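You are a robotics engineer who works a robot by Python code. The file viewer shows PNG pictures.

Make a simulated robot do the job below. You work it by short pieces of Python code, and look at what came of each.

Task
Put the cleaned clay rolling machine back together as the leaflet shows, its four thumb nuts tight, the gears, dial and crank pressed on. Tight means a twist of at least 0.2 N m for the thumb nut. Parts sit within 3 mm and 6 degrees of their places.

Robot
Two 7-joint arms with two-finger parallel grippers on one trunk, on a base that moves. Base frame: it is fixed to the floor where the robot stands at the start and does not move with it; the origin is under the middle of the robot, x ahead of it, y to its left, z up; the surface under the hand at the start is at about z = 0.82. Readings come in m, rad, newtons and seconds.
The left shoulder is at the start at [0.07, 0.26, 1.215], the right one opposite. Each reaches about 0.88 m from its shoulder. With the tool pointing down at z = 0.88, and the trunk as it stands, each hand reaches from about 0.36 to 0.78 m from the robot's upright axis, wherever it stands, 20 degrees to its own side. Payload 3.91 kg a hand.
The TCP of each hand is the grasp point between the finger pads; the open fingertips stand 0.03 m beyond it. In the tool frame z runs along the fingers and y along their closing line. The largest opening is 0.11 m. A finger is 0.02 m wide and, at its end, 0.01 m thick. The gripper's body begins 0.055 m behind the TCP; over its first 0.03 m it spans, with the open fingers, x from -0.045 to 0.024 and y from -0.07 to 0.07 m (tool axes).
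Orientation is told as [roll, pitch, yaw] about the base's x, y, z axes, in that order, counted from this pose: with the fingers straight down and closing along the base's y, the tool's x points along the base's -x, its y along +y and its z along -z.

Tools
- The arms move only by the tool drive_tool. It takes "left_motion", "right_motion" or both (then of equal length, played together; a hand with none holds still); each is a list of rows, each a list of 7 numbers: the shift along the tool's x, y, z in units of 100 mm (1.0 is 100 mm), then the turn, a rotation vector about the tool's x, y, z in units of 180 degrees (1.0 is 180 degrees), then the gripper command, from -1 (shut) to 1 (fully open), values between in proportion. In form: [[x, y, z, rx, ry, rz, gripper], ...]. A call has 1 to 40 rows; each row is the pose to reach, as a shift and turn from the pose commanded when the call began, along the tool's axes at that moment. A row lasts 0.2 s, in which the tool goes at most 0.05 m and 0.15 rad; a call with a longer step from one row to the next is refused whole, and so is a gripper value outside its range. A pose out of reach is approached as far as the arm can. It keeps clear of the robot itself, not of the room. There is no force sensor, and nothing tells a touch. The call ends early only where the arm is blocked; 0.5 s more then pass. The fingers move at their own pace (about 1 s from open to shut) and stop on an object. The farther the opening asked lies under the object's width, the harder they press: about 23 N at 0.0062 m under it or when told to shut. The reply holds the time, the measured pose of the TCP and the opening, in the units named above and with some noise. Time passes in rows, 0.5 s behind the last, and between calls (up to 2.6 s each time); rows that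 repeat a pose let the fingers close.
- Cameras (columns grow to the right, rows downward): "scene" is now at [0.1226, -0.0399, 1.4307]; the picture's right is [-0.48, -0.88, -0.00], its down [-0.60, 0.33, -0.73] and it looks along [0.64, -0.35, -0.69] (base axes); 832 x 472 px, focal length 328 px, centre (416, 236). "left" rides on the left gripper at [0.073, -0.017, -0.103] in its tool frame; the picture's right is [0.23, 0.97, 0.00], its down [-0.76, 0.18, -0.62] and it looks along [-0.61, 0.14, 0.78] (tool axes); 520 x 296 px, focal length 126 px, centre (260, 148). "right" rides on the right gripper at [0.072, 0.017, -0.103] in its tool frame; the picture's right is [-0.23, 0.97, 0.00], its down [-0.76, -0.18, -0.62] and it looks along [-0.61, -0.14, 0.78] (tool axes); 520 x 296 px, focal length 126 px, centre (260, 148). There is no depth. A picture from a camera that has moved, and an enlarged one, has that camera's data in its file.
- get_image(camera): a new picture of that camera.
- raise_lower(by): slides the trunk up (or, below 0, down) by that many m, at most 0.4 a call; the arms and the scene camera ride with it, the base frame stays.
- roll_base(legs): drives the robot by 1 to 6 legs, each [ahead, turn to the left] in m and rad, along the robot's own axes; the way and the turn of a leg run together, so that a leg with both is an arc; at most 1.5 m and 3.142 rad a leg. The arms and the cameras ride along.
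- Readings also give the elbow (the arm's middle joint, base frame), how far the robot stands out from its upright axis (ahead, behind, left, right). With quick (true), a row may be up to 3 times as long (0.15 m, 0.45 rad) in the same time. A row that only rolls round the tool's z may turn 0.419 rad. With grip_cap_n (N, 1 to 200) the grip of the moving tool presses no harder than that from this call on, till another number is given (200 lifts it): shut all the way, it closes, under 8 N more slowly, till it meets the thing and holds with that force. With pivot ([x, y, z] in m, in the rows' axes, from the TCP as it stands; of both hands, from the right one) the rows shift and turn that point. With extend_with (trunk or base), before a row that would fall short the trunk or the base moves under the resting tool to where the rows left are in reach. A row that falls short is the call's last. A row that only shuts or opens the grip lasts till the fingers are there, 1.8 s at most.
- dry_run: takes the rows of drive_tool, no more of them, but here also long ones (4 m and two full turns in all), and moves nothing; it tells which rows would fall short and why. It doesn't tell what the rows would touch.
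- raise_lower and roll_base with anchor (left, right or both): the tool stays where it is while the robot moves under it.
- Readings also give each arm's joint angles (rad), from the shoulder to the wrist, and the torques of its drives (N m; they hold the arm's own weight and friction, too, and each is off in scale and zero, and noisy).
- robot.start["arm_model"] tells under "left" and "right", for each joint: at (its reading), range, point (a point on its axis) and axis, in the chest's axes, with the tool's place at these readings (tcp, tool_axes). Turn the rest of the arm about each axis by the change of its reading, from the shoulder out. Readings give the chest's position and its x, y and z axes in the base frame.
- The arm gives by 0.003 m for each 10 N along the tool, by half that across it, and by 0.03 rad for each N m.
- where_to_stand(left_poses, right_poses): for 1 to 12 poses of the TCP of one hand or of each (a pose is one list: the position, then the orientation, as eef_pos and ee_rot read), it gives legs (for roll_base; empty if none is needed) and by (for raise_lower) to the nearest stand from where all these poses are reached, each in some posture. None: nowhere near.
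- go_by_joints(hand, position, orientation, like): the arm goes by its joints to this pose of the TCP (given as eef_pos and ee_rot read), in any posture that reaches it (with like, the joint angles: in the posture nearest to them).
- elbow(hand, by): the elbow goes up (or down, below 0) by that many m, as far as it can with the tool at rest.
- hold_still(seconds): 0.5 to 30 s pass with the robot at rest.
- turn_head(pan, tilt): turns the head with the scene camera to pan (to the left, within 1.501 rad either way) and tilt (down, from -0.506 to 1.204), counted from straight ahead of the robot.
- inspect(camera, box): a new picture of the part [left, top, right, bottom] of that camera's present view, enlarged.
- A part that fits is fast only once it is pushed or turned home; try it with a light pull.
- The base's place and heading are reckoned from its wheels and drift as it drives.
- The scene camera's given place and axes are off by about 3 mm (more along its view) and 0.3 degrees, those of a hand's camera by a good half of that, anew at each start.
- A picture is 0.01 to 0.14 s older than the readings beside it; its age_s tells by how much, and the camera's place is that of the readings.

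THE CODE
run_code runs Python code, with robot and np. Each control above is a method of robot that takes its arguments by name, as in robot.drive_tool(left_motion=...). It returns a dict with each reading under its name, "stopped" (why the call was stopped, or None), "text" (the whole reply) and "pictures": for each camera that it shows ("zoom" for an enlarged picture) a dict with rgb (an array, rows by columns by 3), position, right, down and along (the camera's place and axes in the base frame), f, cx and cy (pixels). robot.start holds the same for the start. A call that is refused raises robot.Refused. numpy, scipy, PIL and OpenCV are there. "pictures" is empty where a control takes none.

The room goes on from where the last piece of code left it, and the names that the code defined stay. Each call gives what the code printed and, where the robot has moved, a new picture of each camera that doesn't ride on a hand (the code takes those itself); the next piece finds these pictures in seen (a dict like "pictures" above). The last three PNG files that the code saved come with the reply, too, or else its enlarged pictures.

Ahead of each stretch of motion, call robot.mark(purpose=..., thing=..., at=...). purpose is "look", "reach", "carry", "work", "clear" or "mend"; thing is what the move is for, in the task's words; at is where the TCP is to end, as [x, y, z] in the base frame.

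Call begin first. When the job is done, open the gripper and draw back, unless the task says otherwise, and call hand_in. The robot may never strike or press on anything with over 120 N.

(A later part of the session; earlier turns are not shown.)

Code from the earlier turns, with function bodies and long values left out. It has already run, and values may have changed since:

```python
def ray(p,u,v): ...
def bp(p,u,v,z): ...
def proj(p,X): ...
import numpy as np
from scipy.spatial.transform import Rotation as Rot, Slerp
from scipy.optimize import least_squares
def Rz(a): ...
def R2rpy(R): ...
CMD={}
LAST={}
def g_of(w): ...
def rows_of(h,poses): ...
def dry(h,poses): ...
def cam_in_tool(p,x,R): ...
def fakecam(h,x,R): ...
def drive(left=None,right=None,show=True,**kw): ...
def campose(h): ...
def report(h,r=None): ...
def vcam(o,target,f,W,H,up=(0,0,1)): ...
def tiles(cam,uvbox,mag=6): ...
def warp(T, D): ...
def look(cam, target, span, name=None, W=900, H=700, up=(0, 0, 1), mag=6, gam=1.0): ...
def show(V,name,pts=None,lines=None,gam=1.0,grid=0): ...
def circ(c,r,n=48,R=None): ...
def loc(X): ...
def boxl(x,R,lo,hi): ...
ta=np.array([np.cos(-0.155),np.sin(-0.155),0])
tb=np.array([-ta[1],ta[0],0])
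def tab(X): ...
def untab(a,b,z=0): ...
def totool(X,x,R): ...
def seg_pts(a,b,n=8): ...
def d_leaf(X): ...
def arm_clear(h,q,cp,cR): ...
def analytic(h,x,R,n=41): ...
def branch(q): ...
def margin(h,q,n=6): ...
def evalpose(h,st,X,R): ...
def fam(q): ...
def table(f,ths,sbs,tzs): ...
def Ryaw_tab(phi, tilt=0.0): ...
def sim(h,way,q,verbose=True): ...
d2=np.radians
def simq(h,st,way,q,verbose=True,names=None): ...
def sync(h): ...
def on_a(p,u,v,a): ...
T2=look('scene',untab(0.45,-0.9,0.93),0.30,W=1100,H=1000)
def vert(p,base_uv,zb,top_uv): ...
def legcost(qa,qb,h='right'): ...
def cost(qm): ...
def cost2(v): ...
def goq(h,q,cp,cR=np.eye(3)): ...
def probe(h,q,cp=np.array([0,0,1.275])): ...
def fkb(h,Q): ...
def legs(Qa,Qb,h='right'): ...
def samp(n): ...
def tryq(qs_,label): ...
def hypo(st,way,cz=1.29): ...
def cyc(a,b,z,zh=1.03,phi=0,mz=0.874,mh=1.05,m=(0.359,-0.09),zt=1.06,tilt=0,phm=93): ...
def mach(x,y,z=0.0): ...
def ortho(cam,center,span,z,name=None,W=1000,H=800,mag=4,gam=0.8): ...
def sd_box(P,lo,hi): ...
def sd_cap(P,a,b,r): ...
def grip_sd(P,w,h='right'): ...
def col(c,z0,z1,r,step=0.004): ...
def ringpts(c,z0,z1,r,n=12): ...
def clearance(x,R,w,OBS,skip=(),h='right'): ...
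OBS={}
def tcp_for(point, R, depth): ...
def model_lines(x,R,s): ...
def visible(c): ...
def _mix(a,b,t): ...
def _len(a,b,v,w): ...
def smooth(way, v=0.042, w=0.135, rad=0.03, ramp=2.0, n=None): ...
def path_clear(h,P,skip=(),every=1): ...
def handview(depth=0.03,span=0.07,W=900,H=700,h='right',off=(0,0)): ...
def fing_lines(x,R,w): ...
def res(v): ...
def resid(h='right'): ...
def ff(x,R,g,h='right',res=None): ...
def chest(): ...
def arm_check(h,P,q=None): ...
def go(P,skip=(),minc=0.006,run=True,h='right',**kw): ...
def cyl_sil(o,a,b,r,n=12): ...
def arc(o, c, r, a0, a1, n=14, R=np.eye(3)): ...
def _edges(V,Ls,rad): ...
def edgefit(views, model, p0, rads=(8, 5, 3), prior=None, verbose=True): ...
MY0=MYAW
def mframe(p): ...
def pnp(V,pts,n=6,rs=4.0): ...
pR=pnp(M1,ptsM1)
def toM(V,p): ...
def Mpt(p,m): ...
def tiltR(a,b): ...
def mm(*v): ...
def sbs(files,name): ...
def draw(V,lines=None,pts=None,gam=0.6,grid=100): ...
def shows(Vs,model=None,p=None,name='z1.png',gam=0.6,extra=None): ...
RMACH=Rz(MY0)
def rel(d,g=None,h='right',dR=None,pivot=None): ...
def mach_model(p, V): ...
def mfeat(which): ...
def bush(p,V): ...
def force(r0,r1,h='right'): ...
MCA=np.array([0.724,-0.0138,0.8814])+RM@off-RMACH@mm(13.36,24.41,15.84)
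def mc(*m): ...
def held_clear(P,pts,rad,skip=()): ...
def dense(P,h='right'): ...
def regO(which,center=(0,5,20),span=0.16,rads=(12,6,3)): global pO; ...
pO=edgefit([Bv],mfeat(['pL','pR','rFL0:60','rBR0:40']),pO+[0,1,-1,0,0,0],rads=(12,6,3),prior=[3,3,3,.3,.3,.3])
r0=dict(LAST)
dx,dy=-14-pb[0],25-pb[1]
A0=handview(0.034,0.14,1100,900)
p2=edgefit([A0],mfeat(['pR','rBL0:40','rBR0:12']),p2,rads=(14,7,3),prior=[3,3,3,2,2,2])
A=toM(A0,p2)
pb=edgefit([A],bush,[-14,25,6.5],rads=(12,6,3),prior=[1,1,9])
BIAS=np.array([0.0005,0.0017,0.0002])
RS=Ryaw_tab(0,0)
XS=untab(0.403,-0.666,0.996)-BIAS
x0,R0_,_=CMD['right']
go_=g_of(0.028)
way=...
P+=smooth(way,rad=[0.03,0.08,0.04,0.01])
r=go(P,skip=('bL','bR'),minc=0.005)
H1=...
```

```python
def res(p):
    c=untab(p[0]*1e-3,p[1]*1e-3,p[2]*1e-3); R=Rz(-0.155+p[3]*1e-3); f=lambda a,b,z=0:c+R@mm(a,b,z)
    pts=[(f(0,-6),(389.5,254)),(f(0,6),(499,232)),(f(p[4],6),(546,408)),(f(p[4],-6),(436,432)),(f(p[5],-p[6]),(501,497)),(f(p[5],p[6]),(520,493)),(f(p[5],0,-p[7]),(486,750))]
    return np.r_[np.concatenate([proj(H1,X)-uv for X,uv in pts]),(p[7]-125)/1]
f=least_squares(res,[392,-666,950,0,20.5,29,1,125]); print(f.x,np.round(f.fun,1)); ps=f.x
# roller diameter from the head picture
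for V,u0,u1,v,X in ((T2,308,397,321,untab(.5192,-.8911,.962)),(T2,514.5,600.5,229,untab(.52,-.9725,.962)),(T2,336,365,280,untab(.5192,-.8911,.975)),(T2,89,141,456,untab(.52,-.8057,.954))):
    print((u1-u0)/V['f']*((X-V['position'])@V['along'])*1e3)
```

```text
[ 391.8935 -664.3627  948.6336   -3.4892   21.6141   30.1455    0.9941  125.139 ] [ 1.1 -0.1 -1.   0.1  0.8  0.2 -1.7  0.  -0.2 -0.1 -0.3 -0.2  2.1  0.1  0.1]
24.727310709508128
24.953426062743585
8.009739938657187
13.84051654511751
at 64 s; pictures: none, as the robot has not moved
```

```python
x,R,_=campose('right'); XS=untab(ps[0]*1e-3+0.011,ps[1]*1e-3,ps[2]*1e-3+0.010); d=XS-x; print(d*1e3)
x0,R0_,g0=CMD['right']; T=(x0+d,R0_,g0)
P=smooth([CMD['right'],T],v=0.018,ramp=1.5); P+=[P[-1],(T[0],T[1],-1.0)]
r=go(P,skip=('s1',),minc=0.007)
def scraper(p,V,top=True,bottom=True):
    # p: front-bottom centre (3, mm), tilts rx, ry, yaw (mrad); frame of V; +y towards the blade
    R=Rot.from_rotvec(np.array(p[3:6])*1e-3).as_matrix(); c=mm(*p[:3]); f=lambda *m:c+R@mm(*m); o=R.T@(V['position']-c)*1e3
    poly=np.array([(-6,0),(6,0),(6,21.7),(1,30.1),(-1,30.1),(-6,21.7)]); n=len(poly); vis=[]
    for i in range(n):
        a,b=poly[i],poly[(i+1)%n]; nn=np.array([b[1]-a[1],a[0]-b[0]]); vis.append(nn@(o[:2]-a)>0)
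    Ls=[]; t=np.linspace(0.12,0.88,6)[:,None]
    for i in range(n):
        a,b=poly[i],poly[(i+1)%n]
        if vis[i]!=vis[i-1]: Ls.append(np.array([f(*a,z) for z in np.linspace(3,V.get('zmax',95),14)]))
        if vis[i] and bottom: Ls.append(np.array([f(*q,0) for q in a+(b-a)*t]))
    return Ls
if r:
    H2=handview(0.075,0.11,900,900); draw(H2).save('z1.png')
```

```text
[ -1.2829   2.3401 -37.0298]
6 rows (0.0343, 's2', 'finger', 2) {'q': array([1.87, 0.74, 1.83, 1.68, 1.08, 0.17, 0.08]), 'err': np.float64(0.0), 'leaf': np.float64(0.151), 'shelf': np.float64(0.027), 'marg': np.float64(0.34)} every row is in reach
right t 65.6 cmd [ 0.6736 -0.5646  0.9588] read-cmd [ 1.9314  2.6908 -0.8702] cam-cmd [1.5413 2.157  0.476 ] rot mrad [-3.7 -2.2  3.8] w 0.0112
   q [1.862 0.738 1.836 1.686 1.086 0.161 0.084] tau [11.01 -5.7  -7.16 -0.86  0.16 -0.14  0.04] chest [0.0194, -0.2062, 1.2596]
at 66 s; pictures: scene, z1.png
```

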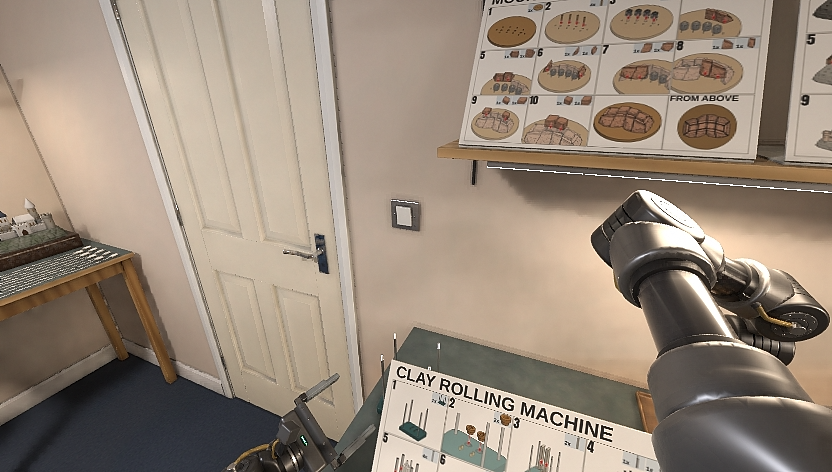

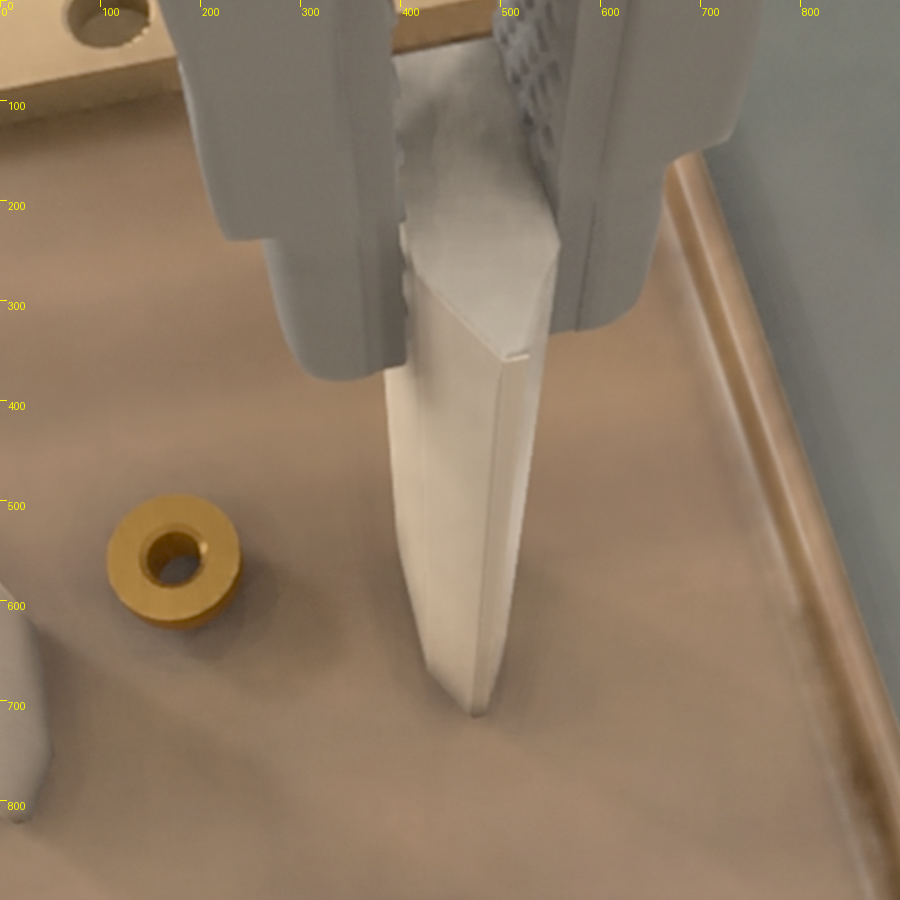

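```python
def toT(V):
    W=dict(V); R=V['R']; W['position']=R.T@(V['position']-V['x'])
    for k in ('along','right','down'): W[k]=R.T@V[k]
    return W
S2T=np.array([[0,1,0],[1,0,0],[0,0,-1.]])   # scraper axes (ex,ey,up) in tool axes
def scr_hand(V,pts):
    W=toT(V)
    def res(p):
        R=S2T@Rot.from_rotvec(np.array(p[3:])*1e-3).as_matrix(); return np.r_[np.concatenate([proj(W,mm(*p[:3])+R@mm(*m))-uv for m,uv in pts]),np.array(p[3:])/8]
    f=least_squares(res,[-11,0,135,0,0,0]); print(np.round(f.x,2),np.round(f.fun,1)); return mm(*f.x[:3]),S2T@Rot.from_rotvec(f.x[3:]*1e-3).as_matrix()
so,sR=scr_hand(H2,[((-6,0,125),(497,38)),((-6,21.7,125),(559,243)),((1,30.1,125),(502,358)),((-1,30.1,125),(528,353)),((0,30.1,0),(477,716)),((6,21.7,0),(428,669))])
s1pts=OBS.pop('s1')
RMS=Rz(MY0+0.002)@S2T.T; XM=mc(-14,-18.4,11.5)-RMS@so; print(XM,R2rpy(RMS))
x0,R0_,_=CMD['right']
way=[CMD['right'],(x0+[0,0,0.05],R0_,-1),(untab(0.35,-0.45,1.0),R0_,-1),(XM+RMACH@mm(130,0,20),RMS,-1),(XM+RMACH@mm(0,0,20),RMS,-1),(XM,RMS,-1)]
P=smooth(way,rad=[0.025,0.08,0.05,0.01],ramp=3); P+=[P[-1]]
spts=[so+sR@mm(0,y,z) for y in (5,15,24) for z in np.arange(6,125,10)]
print(held_clear(dense(P),spts,0.008))
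robot.mark(purpose='carry',thing='first scraper',at=[float(k) for k in XM])
r=go(P,minc=0.006)
if r:
    A0=look('right',Mpt(pR,(-14,5,30)),0.16,W=1000,H=1000,up=[0,0,1]); Bv=look('left',Mpt(pO,(-5,0,55)),0.15,W=900,H=1000)
    m0=lambda p,V:scraper([-14,-18.4,11.5,0,0,0],V)
    shows([toM(A0,pR),toM(Bv,pO)],m0,None,extra=lambda V:mach_model(None,V)[2:]+[circ(mm(14,25,6),.01),circ(mm(-14,25,6),.01)])
```

```text
[-10.79   0.21 134.79  -1.23  -6.81   1.26] [-0.8 -1.8  1.4  5.6  0.4 -1.8 -1.2 -2.   1.  -1.7 -0.7  1.8 -0.2 -0.9  0.2]
[0.6918 0.0137 0.9832] [0.     0.     3.0515]
(0.0073, 'bL', 82)
20 rows (0.0153, 'rFR', 'finger', 14) {'q': array([ 1.84, -0.21,  2.28,  1.27,  1.01,  0.44,  1.37]), 'err': np.float64(0.0), 'leaf': np.float64(0.102), 'shelf': np.float64(0.027), 'marg': np.float64(0.18)} every row is in reach
right t 69.8 cmd [0.6918 0.0137 0.9832] read-cmd [-0.4009  4.0692 -0.1259] cam-cmd [0.5602 2.0073 0.7865] rot mrad [ 3.3 -2.4  0.2] w 0.0111
   q [ 1.848 -0.206  2.297  1.265  1.     0.447  1.365] tau [25.97 -0.32 -5.45 -2.63  0.07 -0.14  0.05] chest [0.0192, -0.2061, 1.2596]
at 70 s; pictures: scene, z1.png
```

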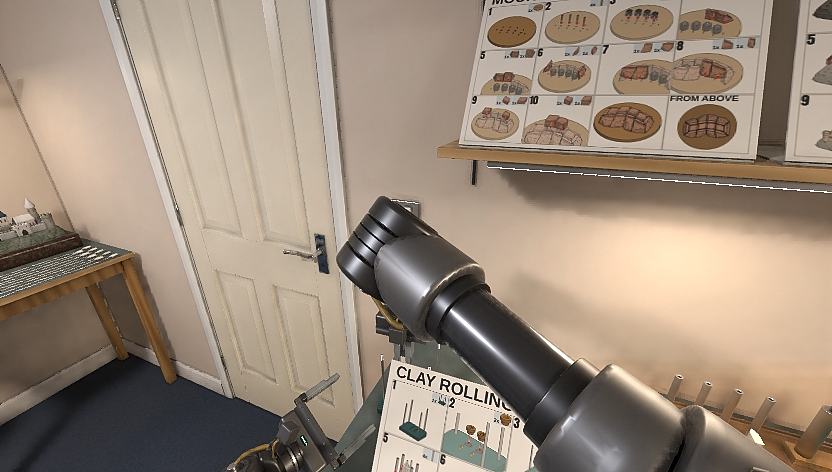

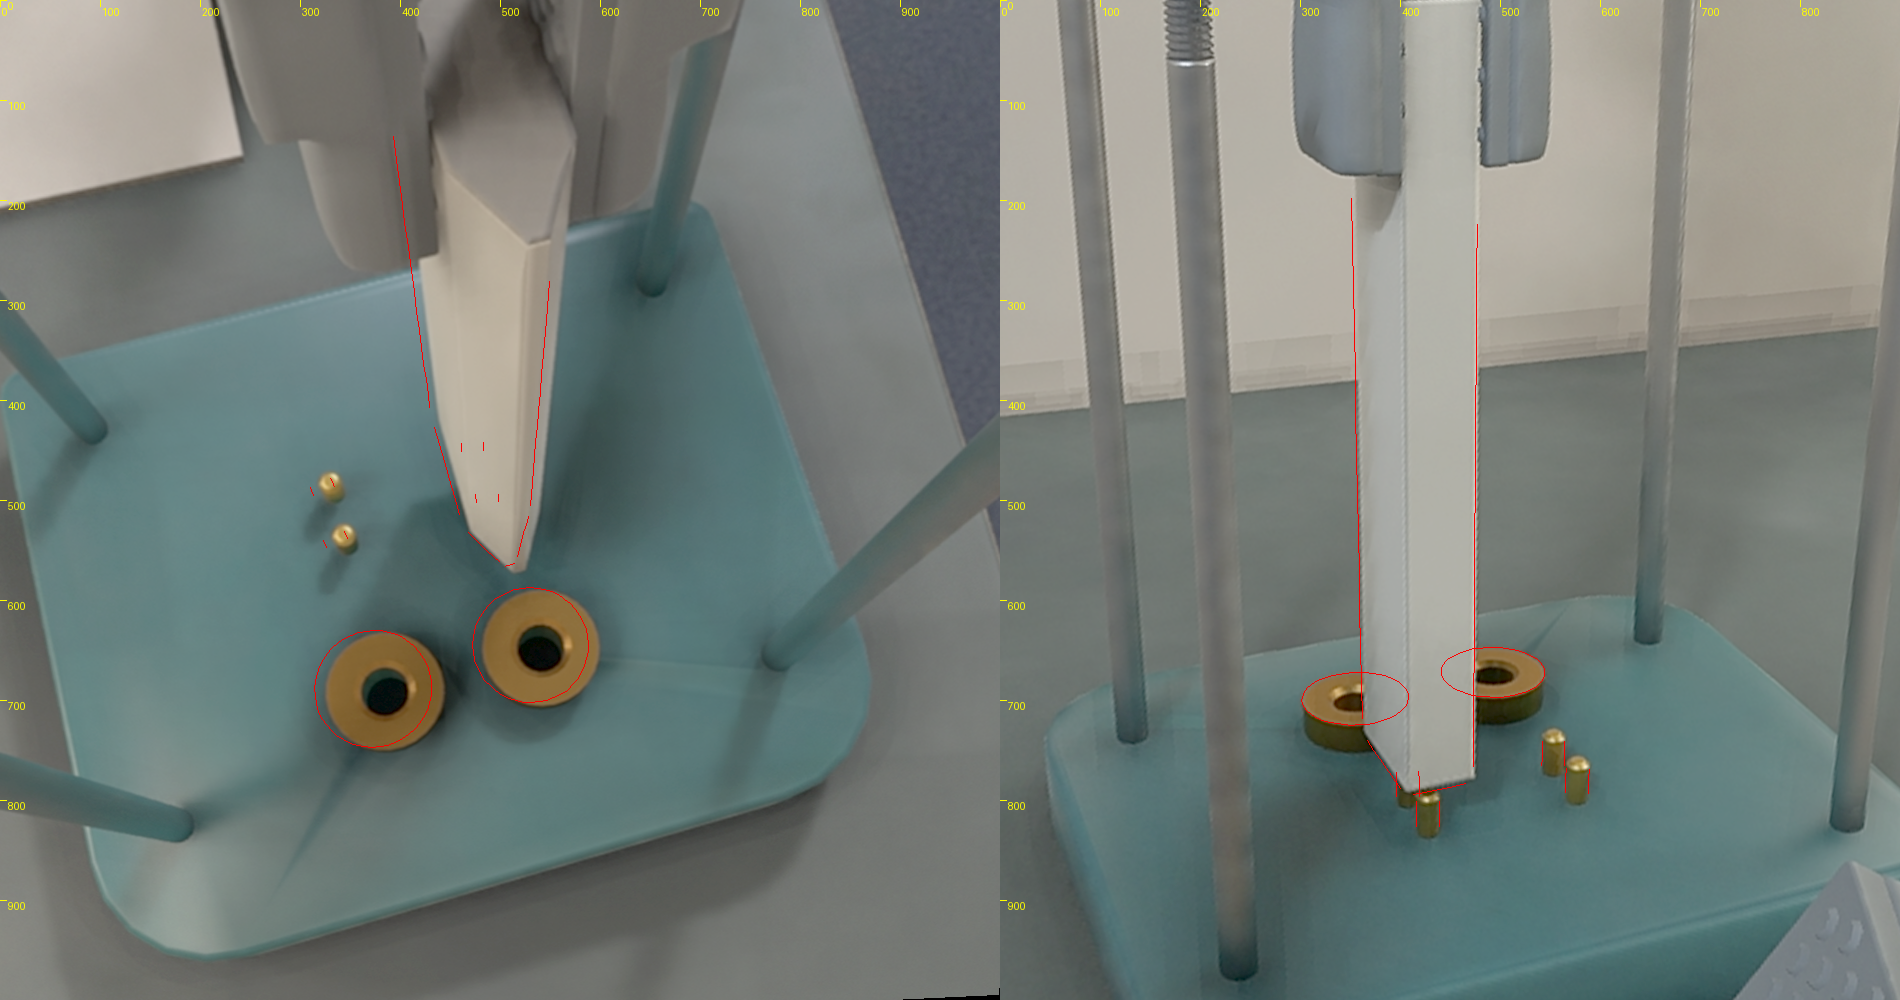

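```python
_mf=mfeat
def mfeat(which):
    base=_mf([w for w in which if w[0]!='b'])
    def model(p,V):
        c,R=mframe(p); Ls=base(p,V)
        for w in which:
            if w[0]=='b': Ls.append(arc(V['position'],c+R@mm(-14 if w[1]=='L' else 14,25,6),0.01,*((0,345,24) if len(w)==2 else [float(k) for k in w[2:].split(':')]+[10]),R))
        return Ls
    return model
def coarse(V,p,m,uv):
    # shift p so that machine point m lands on pixel uv
    X=Mpt(p,m); o,d=ray(V,*uv); Y=o+d*((X-o)@d); q=np.array(p,float); q[:3]+=(Y-X)*1e3; return q
p2=edgefit([A0],mfeat(['bL','bR','rBL0:30','rBR0:30','rFR0:30','rFL0:30']),coarse(A0,pR,(14,25,6),(385,691)),rads=(8,5,3),prior=[3,3,3,3,3,3])
pO=edgefit([Bv],mfeat(['pR','rFL0:110','rBR0:90','rBL0:90','rFR0:60']),pO,rads=(8,5,3),prior=[3,3,3,1,1,1])
A=toM(A0,p2); Bm=toM(Bv,pO); A['zmax']=45
pb=edgefit([A,Bm],scraper,[-14,-18.4,11.5,0,0,0],rads=(8,5,3),prior=[5,5,5,15,15,15]); shows([A,Bm],scraper,pb)
```

```text
fit [ 2.22  0.17 -3.39  2.11 -0.72  2.4 ] n 160 med px 0.53 in 1.0
fit [-0.08  1.31 -1.49  0.7   1.73  0.2 ] n 136 med px 0.36 in 1.0
fit [-13.42 -17.53  11.79  -3.42   2.82  -0.71] n 92 med px 0.26 in 1.0
at 70 s; pictures: z1.png
```

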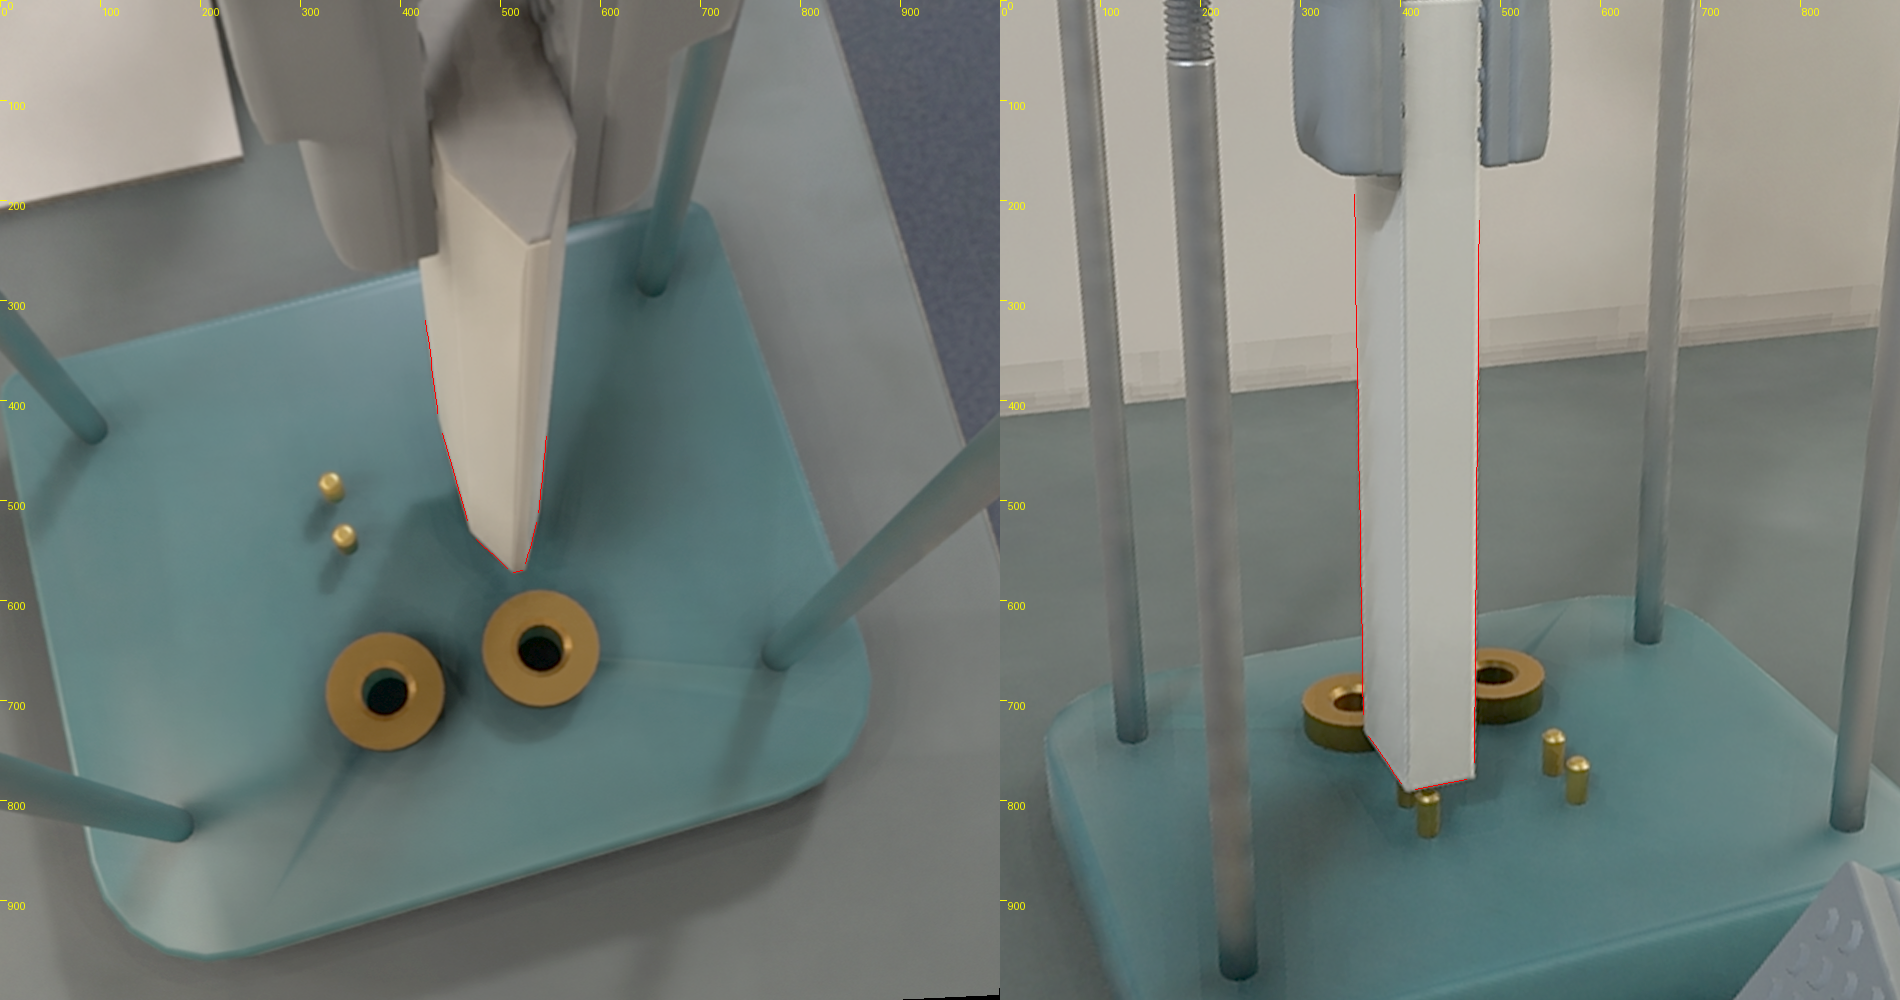

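```python
r0=dict(LAST); dx,dy=-14-pb[0],-18.4-pb[1]
P=[rel([dx,dy,z]) for z in (-0.5,-2,-4,-6,-8.5)]
robot.mark(purpose='work',thing='first scraper',at=[float(k) for k in rel([dx,dy,-11.8])[0]])
r=drive(right=P); print(force(r0,r))
def meas_scr(p0,featR,featO,cx=-14):
    global p2,pO,A,Bm,A0,Bv
    A0=look('right',Mpt(pR,(cx,5,25)),0.16,W=900,H=900,up=[0,0,1]); Bv=look('left',Mpt(pO,(-5,0,50)),0.15,W=800,H=900)
    p2=edgefit([A0],mfeat(featR),p2,rads=(14,7,3),prior=[3,3,3,3,3,3]); pO=edgefit([Bv],mfeat(featO),pO,rads=(8,5,3),prior=[3,3,3,1,1,1])
    A=toM(A0,p2); Bm=toM(Bv,pO); A['zmax']=45
    p=edgefit([A,Bm],scraper,p0,rads=(12,6,3),prior=[5,5,5,15,15,15]); shows([A,Bm],scraper,p); return p
pb=meas_scr([-14,-18.4,3.5,0,0,0],['bL','bR','rBL0:30','rBR0:30','rFR0:30','rFL0:30'],['pR','rFL0:100','rBR0:90','rBL0:90','rFR0:60'])
```

```text
right t 71.5 cmd [0.691  0.0144 0.9747] read-cmd [-1.1908  3.4153  0.3741] cam-cmd [-0.7005  2.8208  0.1589] rot mrad [-1.3 -1.2  2.5] w 0.0111
   q [ 1.833 -0.209  2.299  1.26   0.99   0.44   1.368] tau [25.74  0.57 -6.64 -2.39 -0.32 -0.19  0.09] chest [0.0191, -0.2062, 1.2596]
(array([ 0.7,  1.7, -0.5]), array([-0.02,  0.07, -0.03]))
fit [ 1.19  0.4  -4.31  2.64 -0.44  2.41] n 157 med px 0.55 in 1.0
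fit [-0.07  1.26 -1.36  0.72  1.89  0.19] n 136 med px 0.32 in 1.0
fit [-14.04 -18.73   3.76  -2.52  -0.37   0.44] n 92 med px 0.2 in 1.0
at 71 s; pictures: scene, z1.png
```

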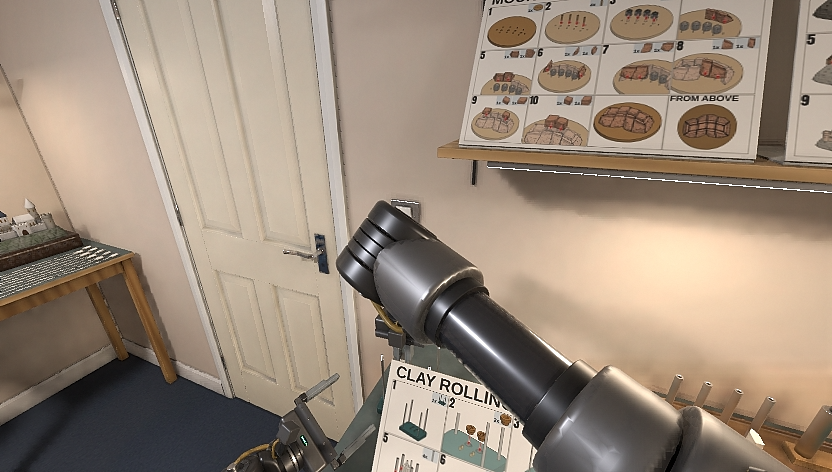

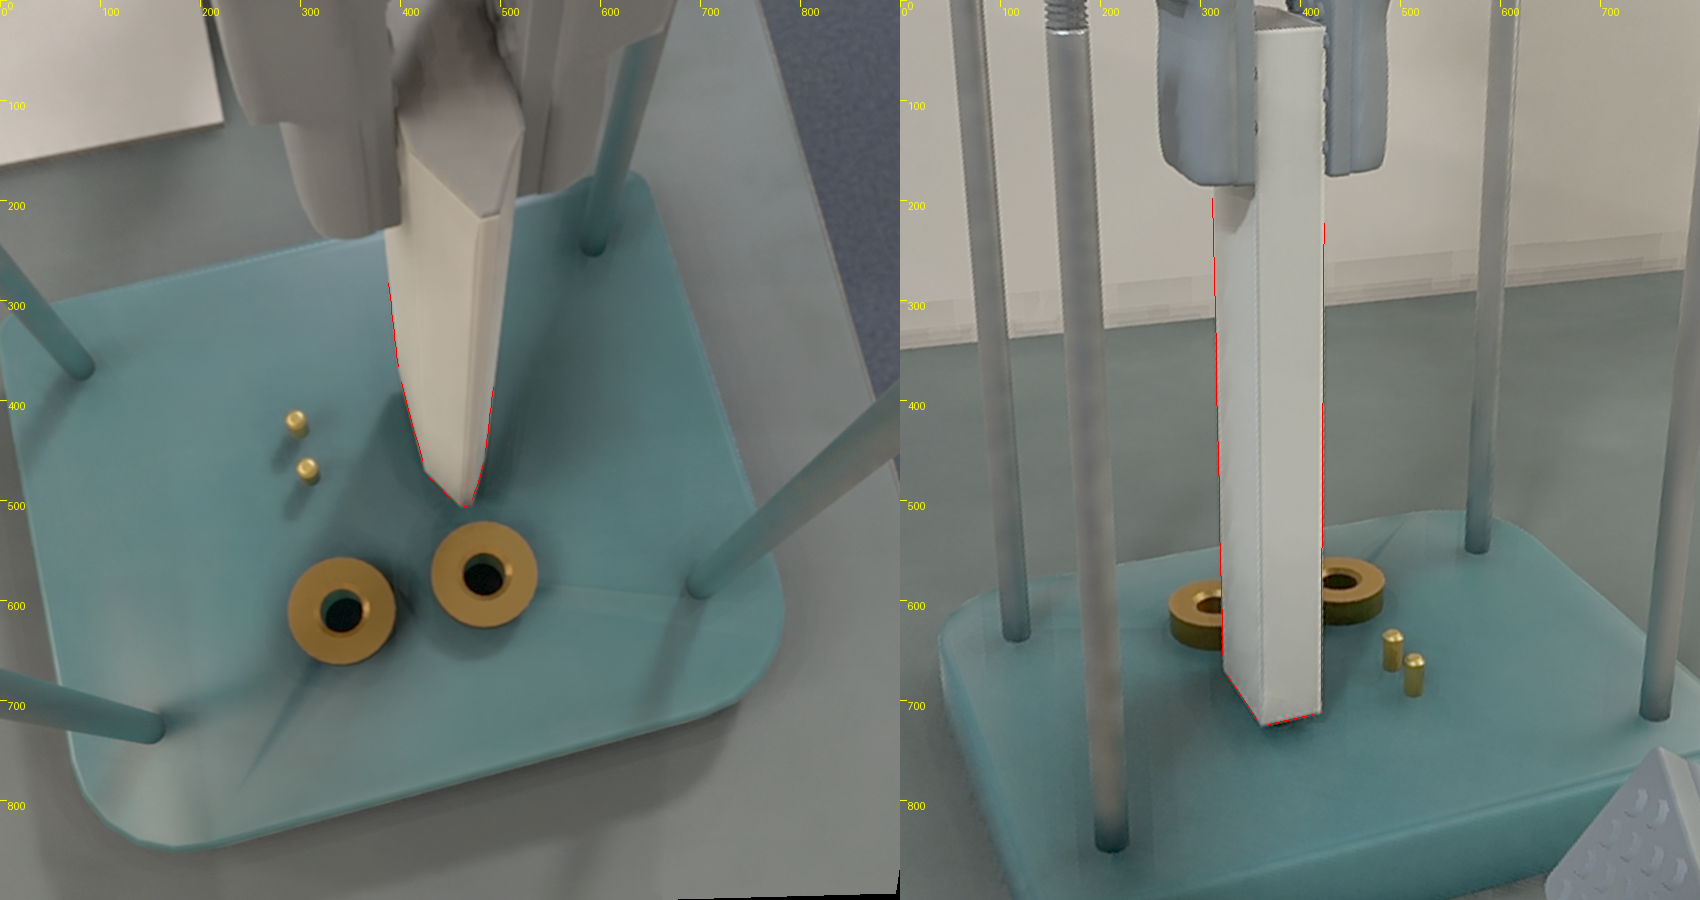

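```python
P=[rel([0,-0.3,z]) for z in (-2,-4.5,-6.8)]
r=drive(right=P); print(force(r0,r))
pb=meas_scr([-14,-18.8,0,0,0,0],['bL','bR','rBL0:30','rBR0:30','rFR0:30','rFL0:30'],['pR','rFL0:100','rBR0:90','rBL0:90','rFR0:60'])
```

```text
right t 72.2 cmd [0.6907 0.0144 0.9679] read-cmd [-0.6921  2.8877  2.6741] cam-cmd [-1.0931  2.8957  3.0051] rot mrad [-1.2 -4.9  1.2] w 0.0111
   q [ 1.826 -0.211  2.297  1.26   0.984  0.433  1.368] tau [22.03 -0.43 -5.18 -2.03 -0.38 -0.23  0.03] chest [0.0179, -0.2066, 1.2604]
(array([-0.5,  1.7, -7.4]), array([ 0.06, -0.07,  0.02]))
fit [ 0.84  1.13 -4.59  2.86 -0.24  2.5 ] n 160 med px 0.54 in 1.0
fit [-0.68  0.65 -2.48  0.77  2.16  0.12] n 135 med px 0.35 in 1.0
fit [-13.59 -18.79   0.35  -1.77   0.91  -0.54] n 92 med px 0.21 in 1.0
at 72 s; pictures: scene, z1.png
```

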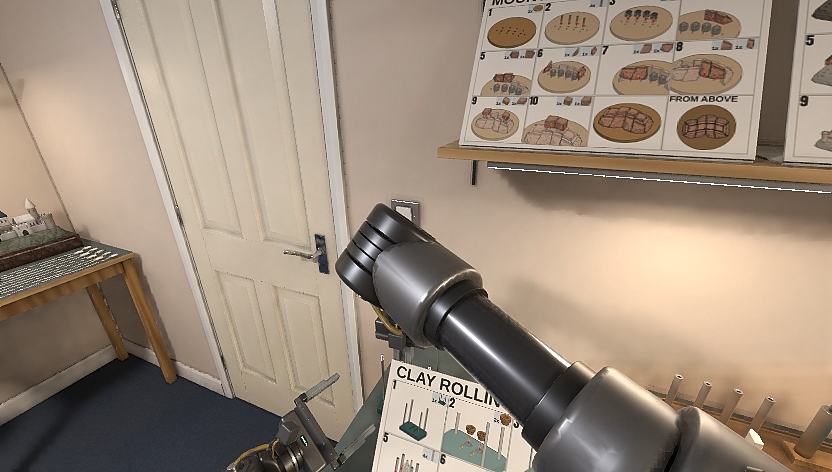

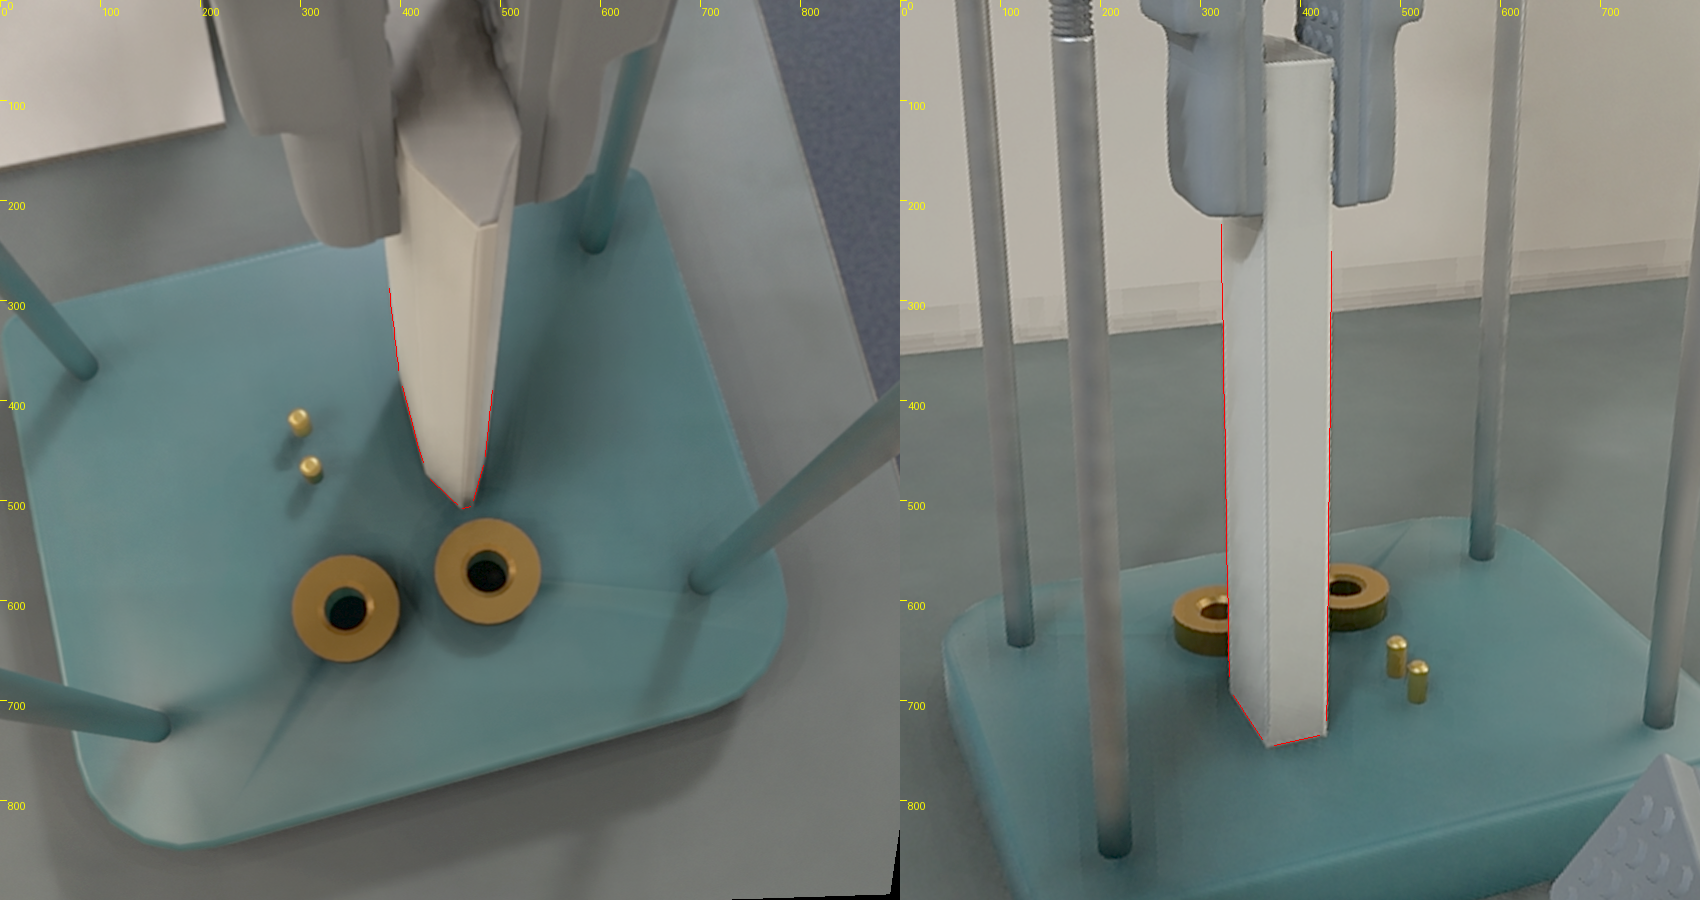

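```python
zf=ps[2]*1e-3-0.125
ds=bp(H1,86,843,zf)-bp(H1,486,750,zf); print(ds@ta,ds@tb)
OBS['sL']=np.vstack([col(mc(-14+dx_,-18.8+dy_,0),0.84,MCA[2]+0.126,0.001,0.006) for dx_,dy_ in [(-5,1),(5,1),(-5,11),(5,11),(-5,21),(5,21),(0,29)]])
XS1=np.array([0.6736,-0.5646,0.9588]); XS2=XS1+np.r_[ds[:2],0]
x0,R0_,_=CMD['right']; go_=g_of(0.024)
P=[(x0+[0,0,0.003],R0_,go_),(x0+[0,0,0.003],R0_,go_)]
way=[P[-1],(np.r_[x0[:2],1.02],R0_,go_),(np.r_[(x0+RMACH@mm(100,0,0))[:2],1.02],R0_,go_),(untab(0.35,-0.45,1.01),RS,g_of(0.028)),(XS2+[0,0,0.05],RS,g_of(0.028)),(XS2+[0,0,0.02],RS,g_of(0.028))]
P+=smooth(way,rad=[0.02,0.05,0.08,0.02])[:-1]; P+=smooth([P[-1],(XS2,RS,g_of(0.028))],v=0.015,ramp=1); P+=[P[-1],(XS2,RS,-1.0)]
print(path_clear('right',dense(P[:-1])))
robot.mark(purpose='reach',thing='second scraper',at=[float(k) for k in XS2])
r=go(P,skip=('s2','sL'),minc=0.007)
if r:
    H2=handview(0.075,0.11,900,900); draw(H2).save('z1.png')
    Bv=look('left',Mpt(pO,(-5,0,60)),0.16,W=800,H=900); pO=edgefit([Bv],mfeat(['pR','rFL0:100','rBR0:90','rBL0:90','rFR0:60']),pO,rads=(8,5,3),prior=[3,3,3,1,1,1])
    Bm=toM(Bv,pO); pb=edgefit([Bm],scraper,[-14,-18.8,0,0,0,0],rads=(8,4),prior=[1,1,1,30,30,15]); shows([Bm],scraper,pb,'z2.png')
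```

```text
-5.891536940503734e-05 -0.07047806241812082
(0.0052, 'sL', 'tip', 0)
26 rows (0.0157, 'rFR', 'tip', 5) {'q': array([1.92, 0.92, 1.79, 1.55, 1.08, 0.22, 0.03]), 'err': np.float64(0.0), 'leaf': np.float64(0.094), 'shelf': np.float64(0.023), 'marg': np.float64(0.17)} every row is in reach
right t 78.2 cmd [ 0.6627 -0.6342  0.9588] read-cmd [ 1.1386  1.624  -1.2   ] cam-cmd [ 1.9766  1.9174 -0.4371] rot mrad [-0.2 -3.4 -0.1] w 0.0111
   q [1.909 0.913 1.787 1.552 1.089 0.209 0.028] tau [ 7.25 -8.4  -7.   -0.82  0.16  0.    0.1 ] chest [0.0184, -0.206, 1.2599]
fit [-1.38  1.11 -2.39  0.75  2.2   0.19] n 137 med px 0.37 in 1.0
fit [-13.64 -18.69   0.29  -6.27   3.78  -2.19] n 40 med px 0.24 in 1.0
at 78 s; pictures: scene, z1.png, z2.png
```

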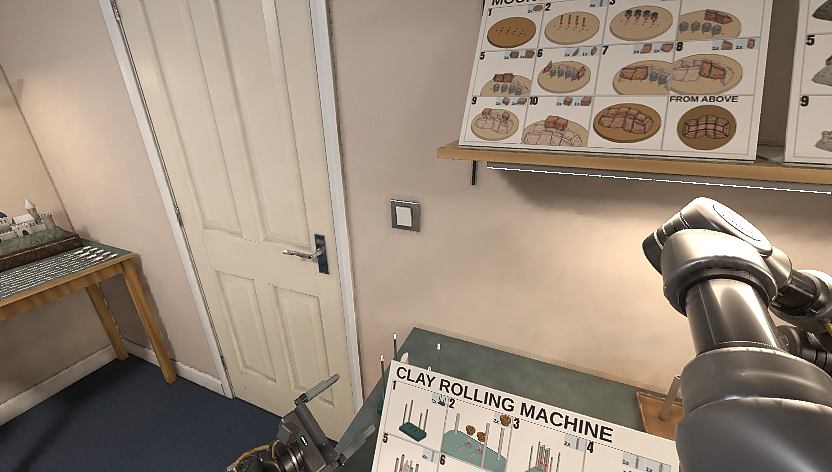

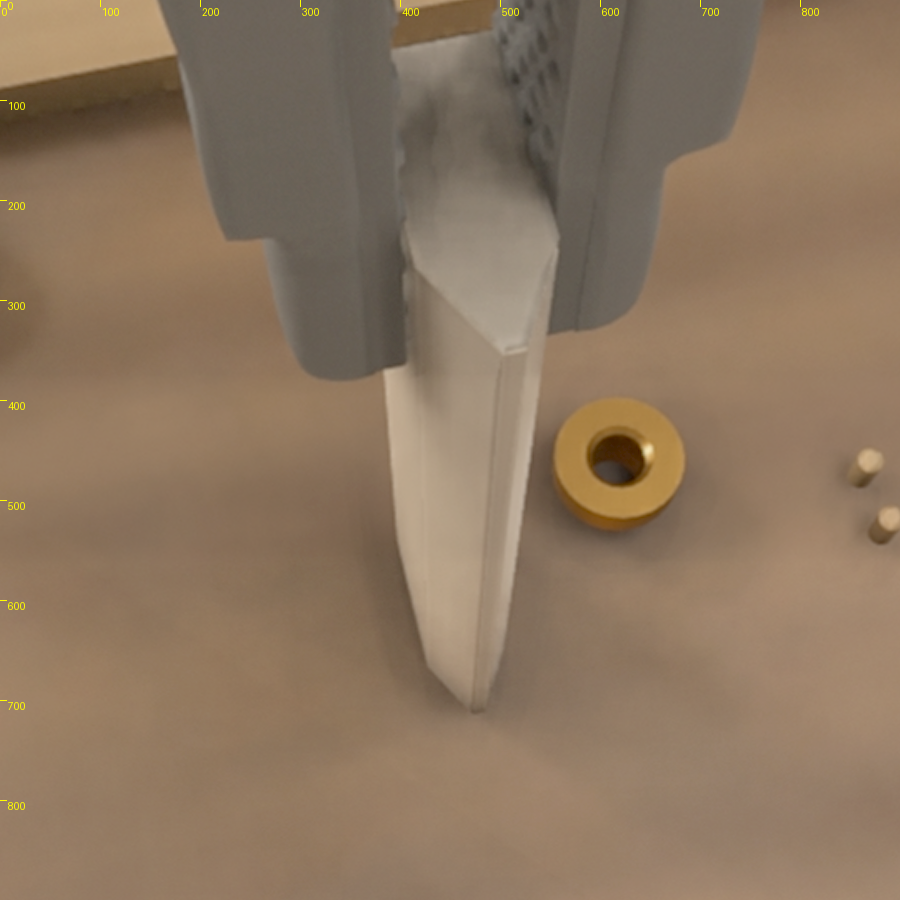

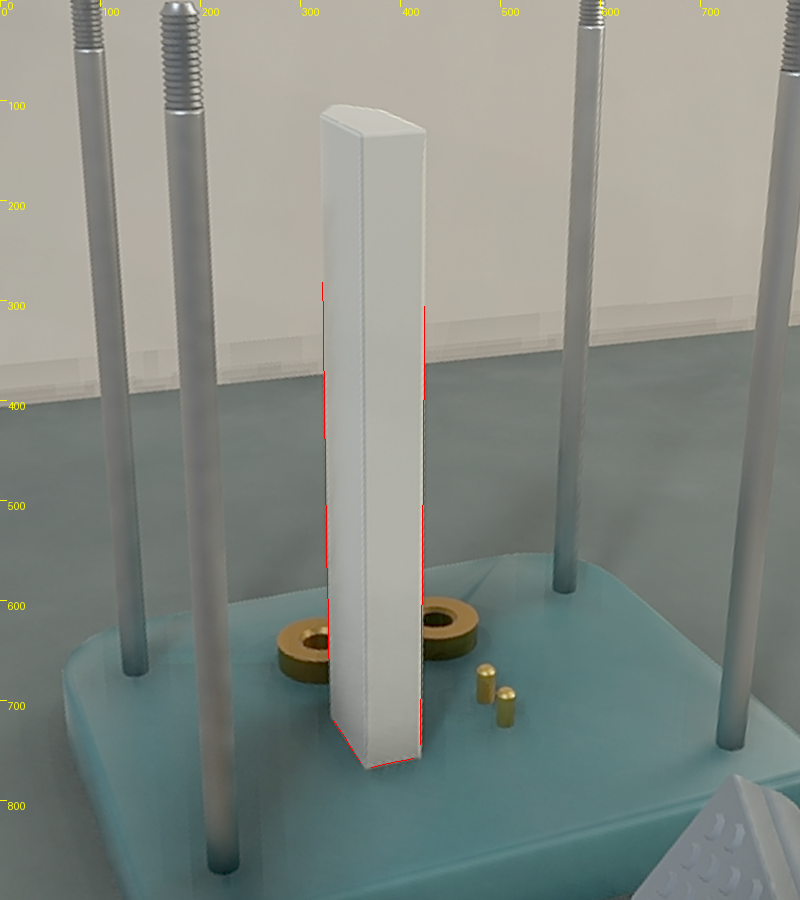

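```python
OBS.pop('s2')
XM=mc(14-0.4,-18.8-0.3,11.5)-RMS@so
x0,R0_,_=CMD['right']
way=[CMD['right'],(x0+[0,0,0.05],R0_,-1),(untab(0.34,-0.45,1.0),R0_,-1),(XM+RMACH@mm(110,0,18),RMS,-1),(XM+RMACH@mm(2,0,15),RMS,-1),(XM,RMS,-1)]
P=smooth(way,rad=[0.022,0.08,0.05,0.012],ramp=3.5); P+=[P[-1]]
print(held_clear(dense(P),spts,0.008))
robot.mark(purpose='carry',thing='second scraper',at=[float(k) for k in XM])
r=go(P,minc=0.005)
if r: pb=meas_scr([14,-18.8,11.5,0,0,0],['bL','bR','rBL0:30','rBR0:30','rFR0:30'],['rFL0:100','rBR0:90','rBL0:90','rFR0:60'],cx=5)
```

```text
(0.0078, 'bR', 99)
21 rows (0.0114, 'sL', 'tip', 19) {'q': array([ 1.85, -0.22,  2.23,  1.38,  1.03,  0.38,  1.29]), 'err': np.float64(0.0), 'leaf': np.float64(0.1), 'shelf': np.float64(0.024), 'marg': np.float64(0.17)} every row is in reach
right t 82.8 cmd [ 0.6886 -0.0137  0.9832] read-cmd [-0.1646  2.9878 -1.2259] cam-cmd [ 0.0572  1.4858 -0.1586] rot mrad [ 4.2 -0.5 -2.2] w 0.0111
   q [ 1.861 -0.216  2.255  1.379  1.009  0.386  1.285] tau [24.7  -1.2  -6.37 -2.15  0.07 -0.18  0.01] chest [0.02, -0.2062, 1.2589]
fit [ 1.03  0.39 -4.68  2.99 -0.27  2.61] n 135 med px 0.55 in 1.0
fit [-1.42  1.17 -2.32  0.97  2.19  0.31] n 110 med px 0.42 in 1.0
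fit [ 14.62 -18.47  12.2   -2.06   3.33  -3.26] n 92 med px 0.26 in 1.0
at 83 s; pictures: scene, z1.png
```

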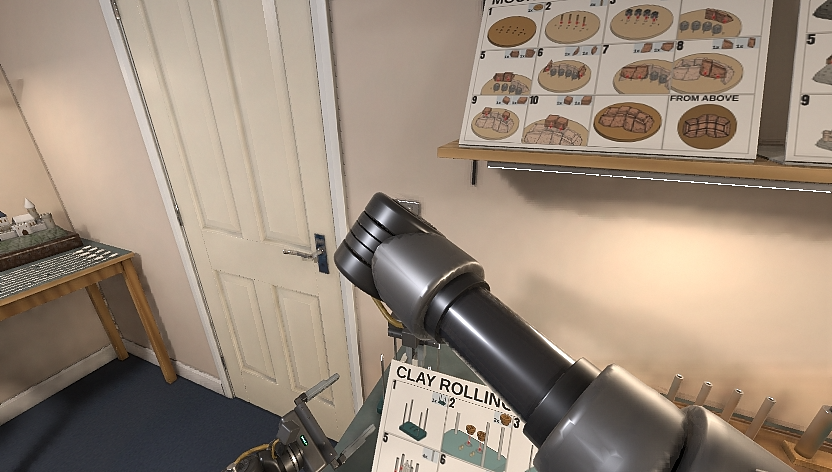

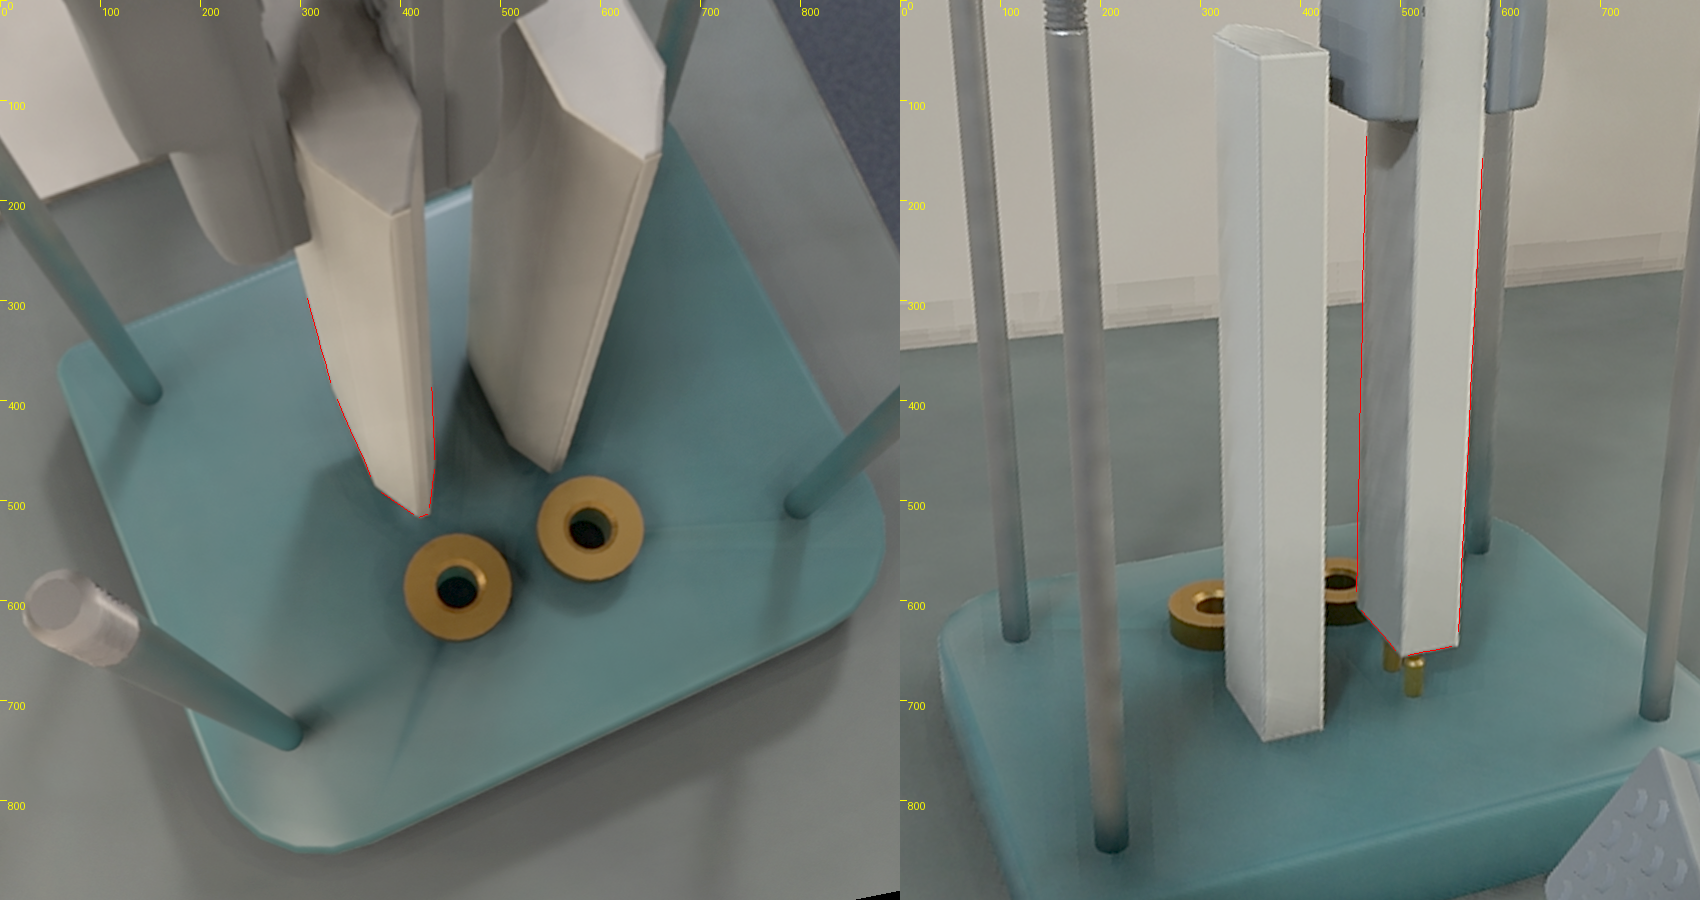

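```python
r0=dict(LAST); dx,dy=14.1-pb[0],-18.8-pb[1]
P=[rel([dx,dy,z]) for z in (-0.5,-2.5,-5,-8,-11.5,-14.8)]
robot.mark(purpose='work',thing='second scraper',at=[float(k) for k in rel([dx,dy,-12.2])[0]])
r=drive(right=P); print(force(r0,r))
pb=meas_scr([14,-18.8,0.3,0,0,0],['bL','bR','rBL0:30','rBR0:30','rFR0:30'],['rFL0:100','rBR0:90','rBL0:90','rFR0:60'],cx=5)
```

```text
right t 84.4 cmd [ 0.6883 -0.0131  0.9684] read-cmd [-1.2816  2.0382  2.8741] cam-cmd [0.4005 1.3509 1.4359] rot mrad [ 3.9 -1.9 -2.9] w 0.0111
   q [ 1.836 -0.215  2.26   1.367  0.997  0.372  1.288] tau [23.1  -0.91 -5.76 -1.8  -0.02 -0.24  0.04] chest [0.0184, -0.206, 1.2591]
(array([-0.1,  0.4, -3.3]), array([-0.01,  0.02, -0.03]))
fit [ 1.53  0.15 -5.61  2.65 -0.32  2.73] n 135 med px 0.58 in 1.0
fit [-1.02  1.23 -2.45  0.89  2.39  0.29] n 110 med px 0.34 in 1.0
fit [ 13.94 -18.76   0.35  -2.25   4.43  -3.68] n 90 med px 0.34 in 1.0
at 84 s; pictures: scene, z1.png
```

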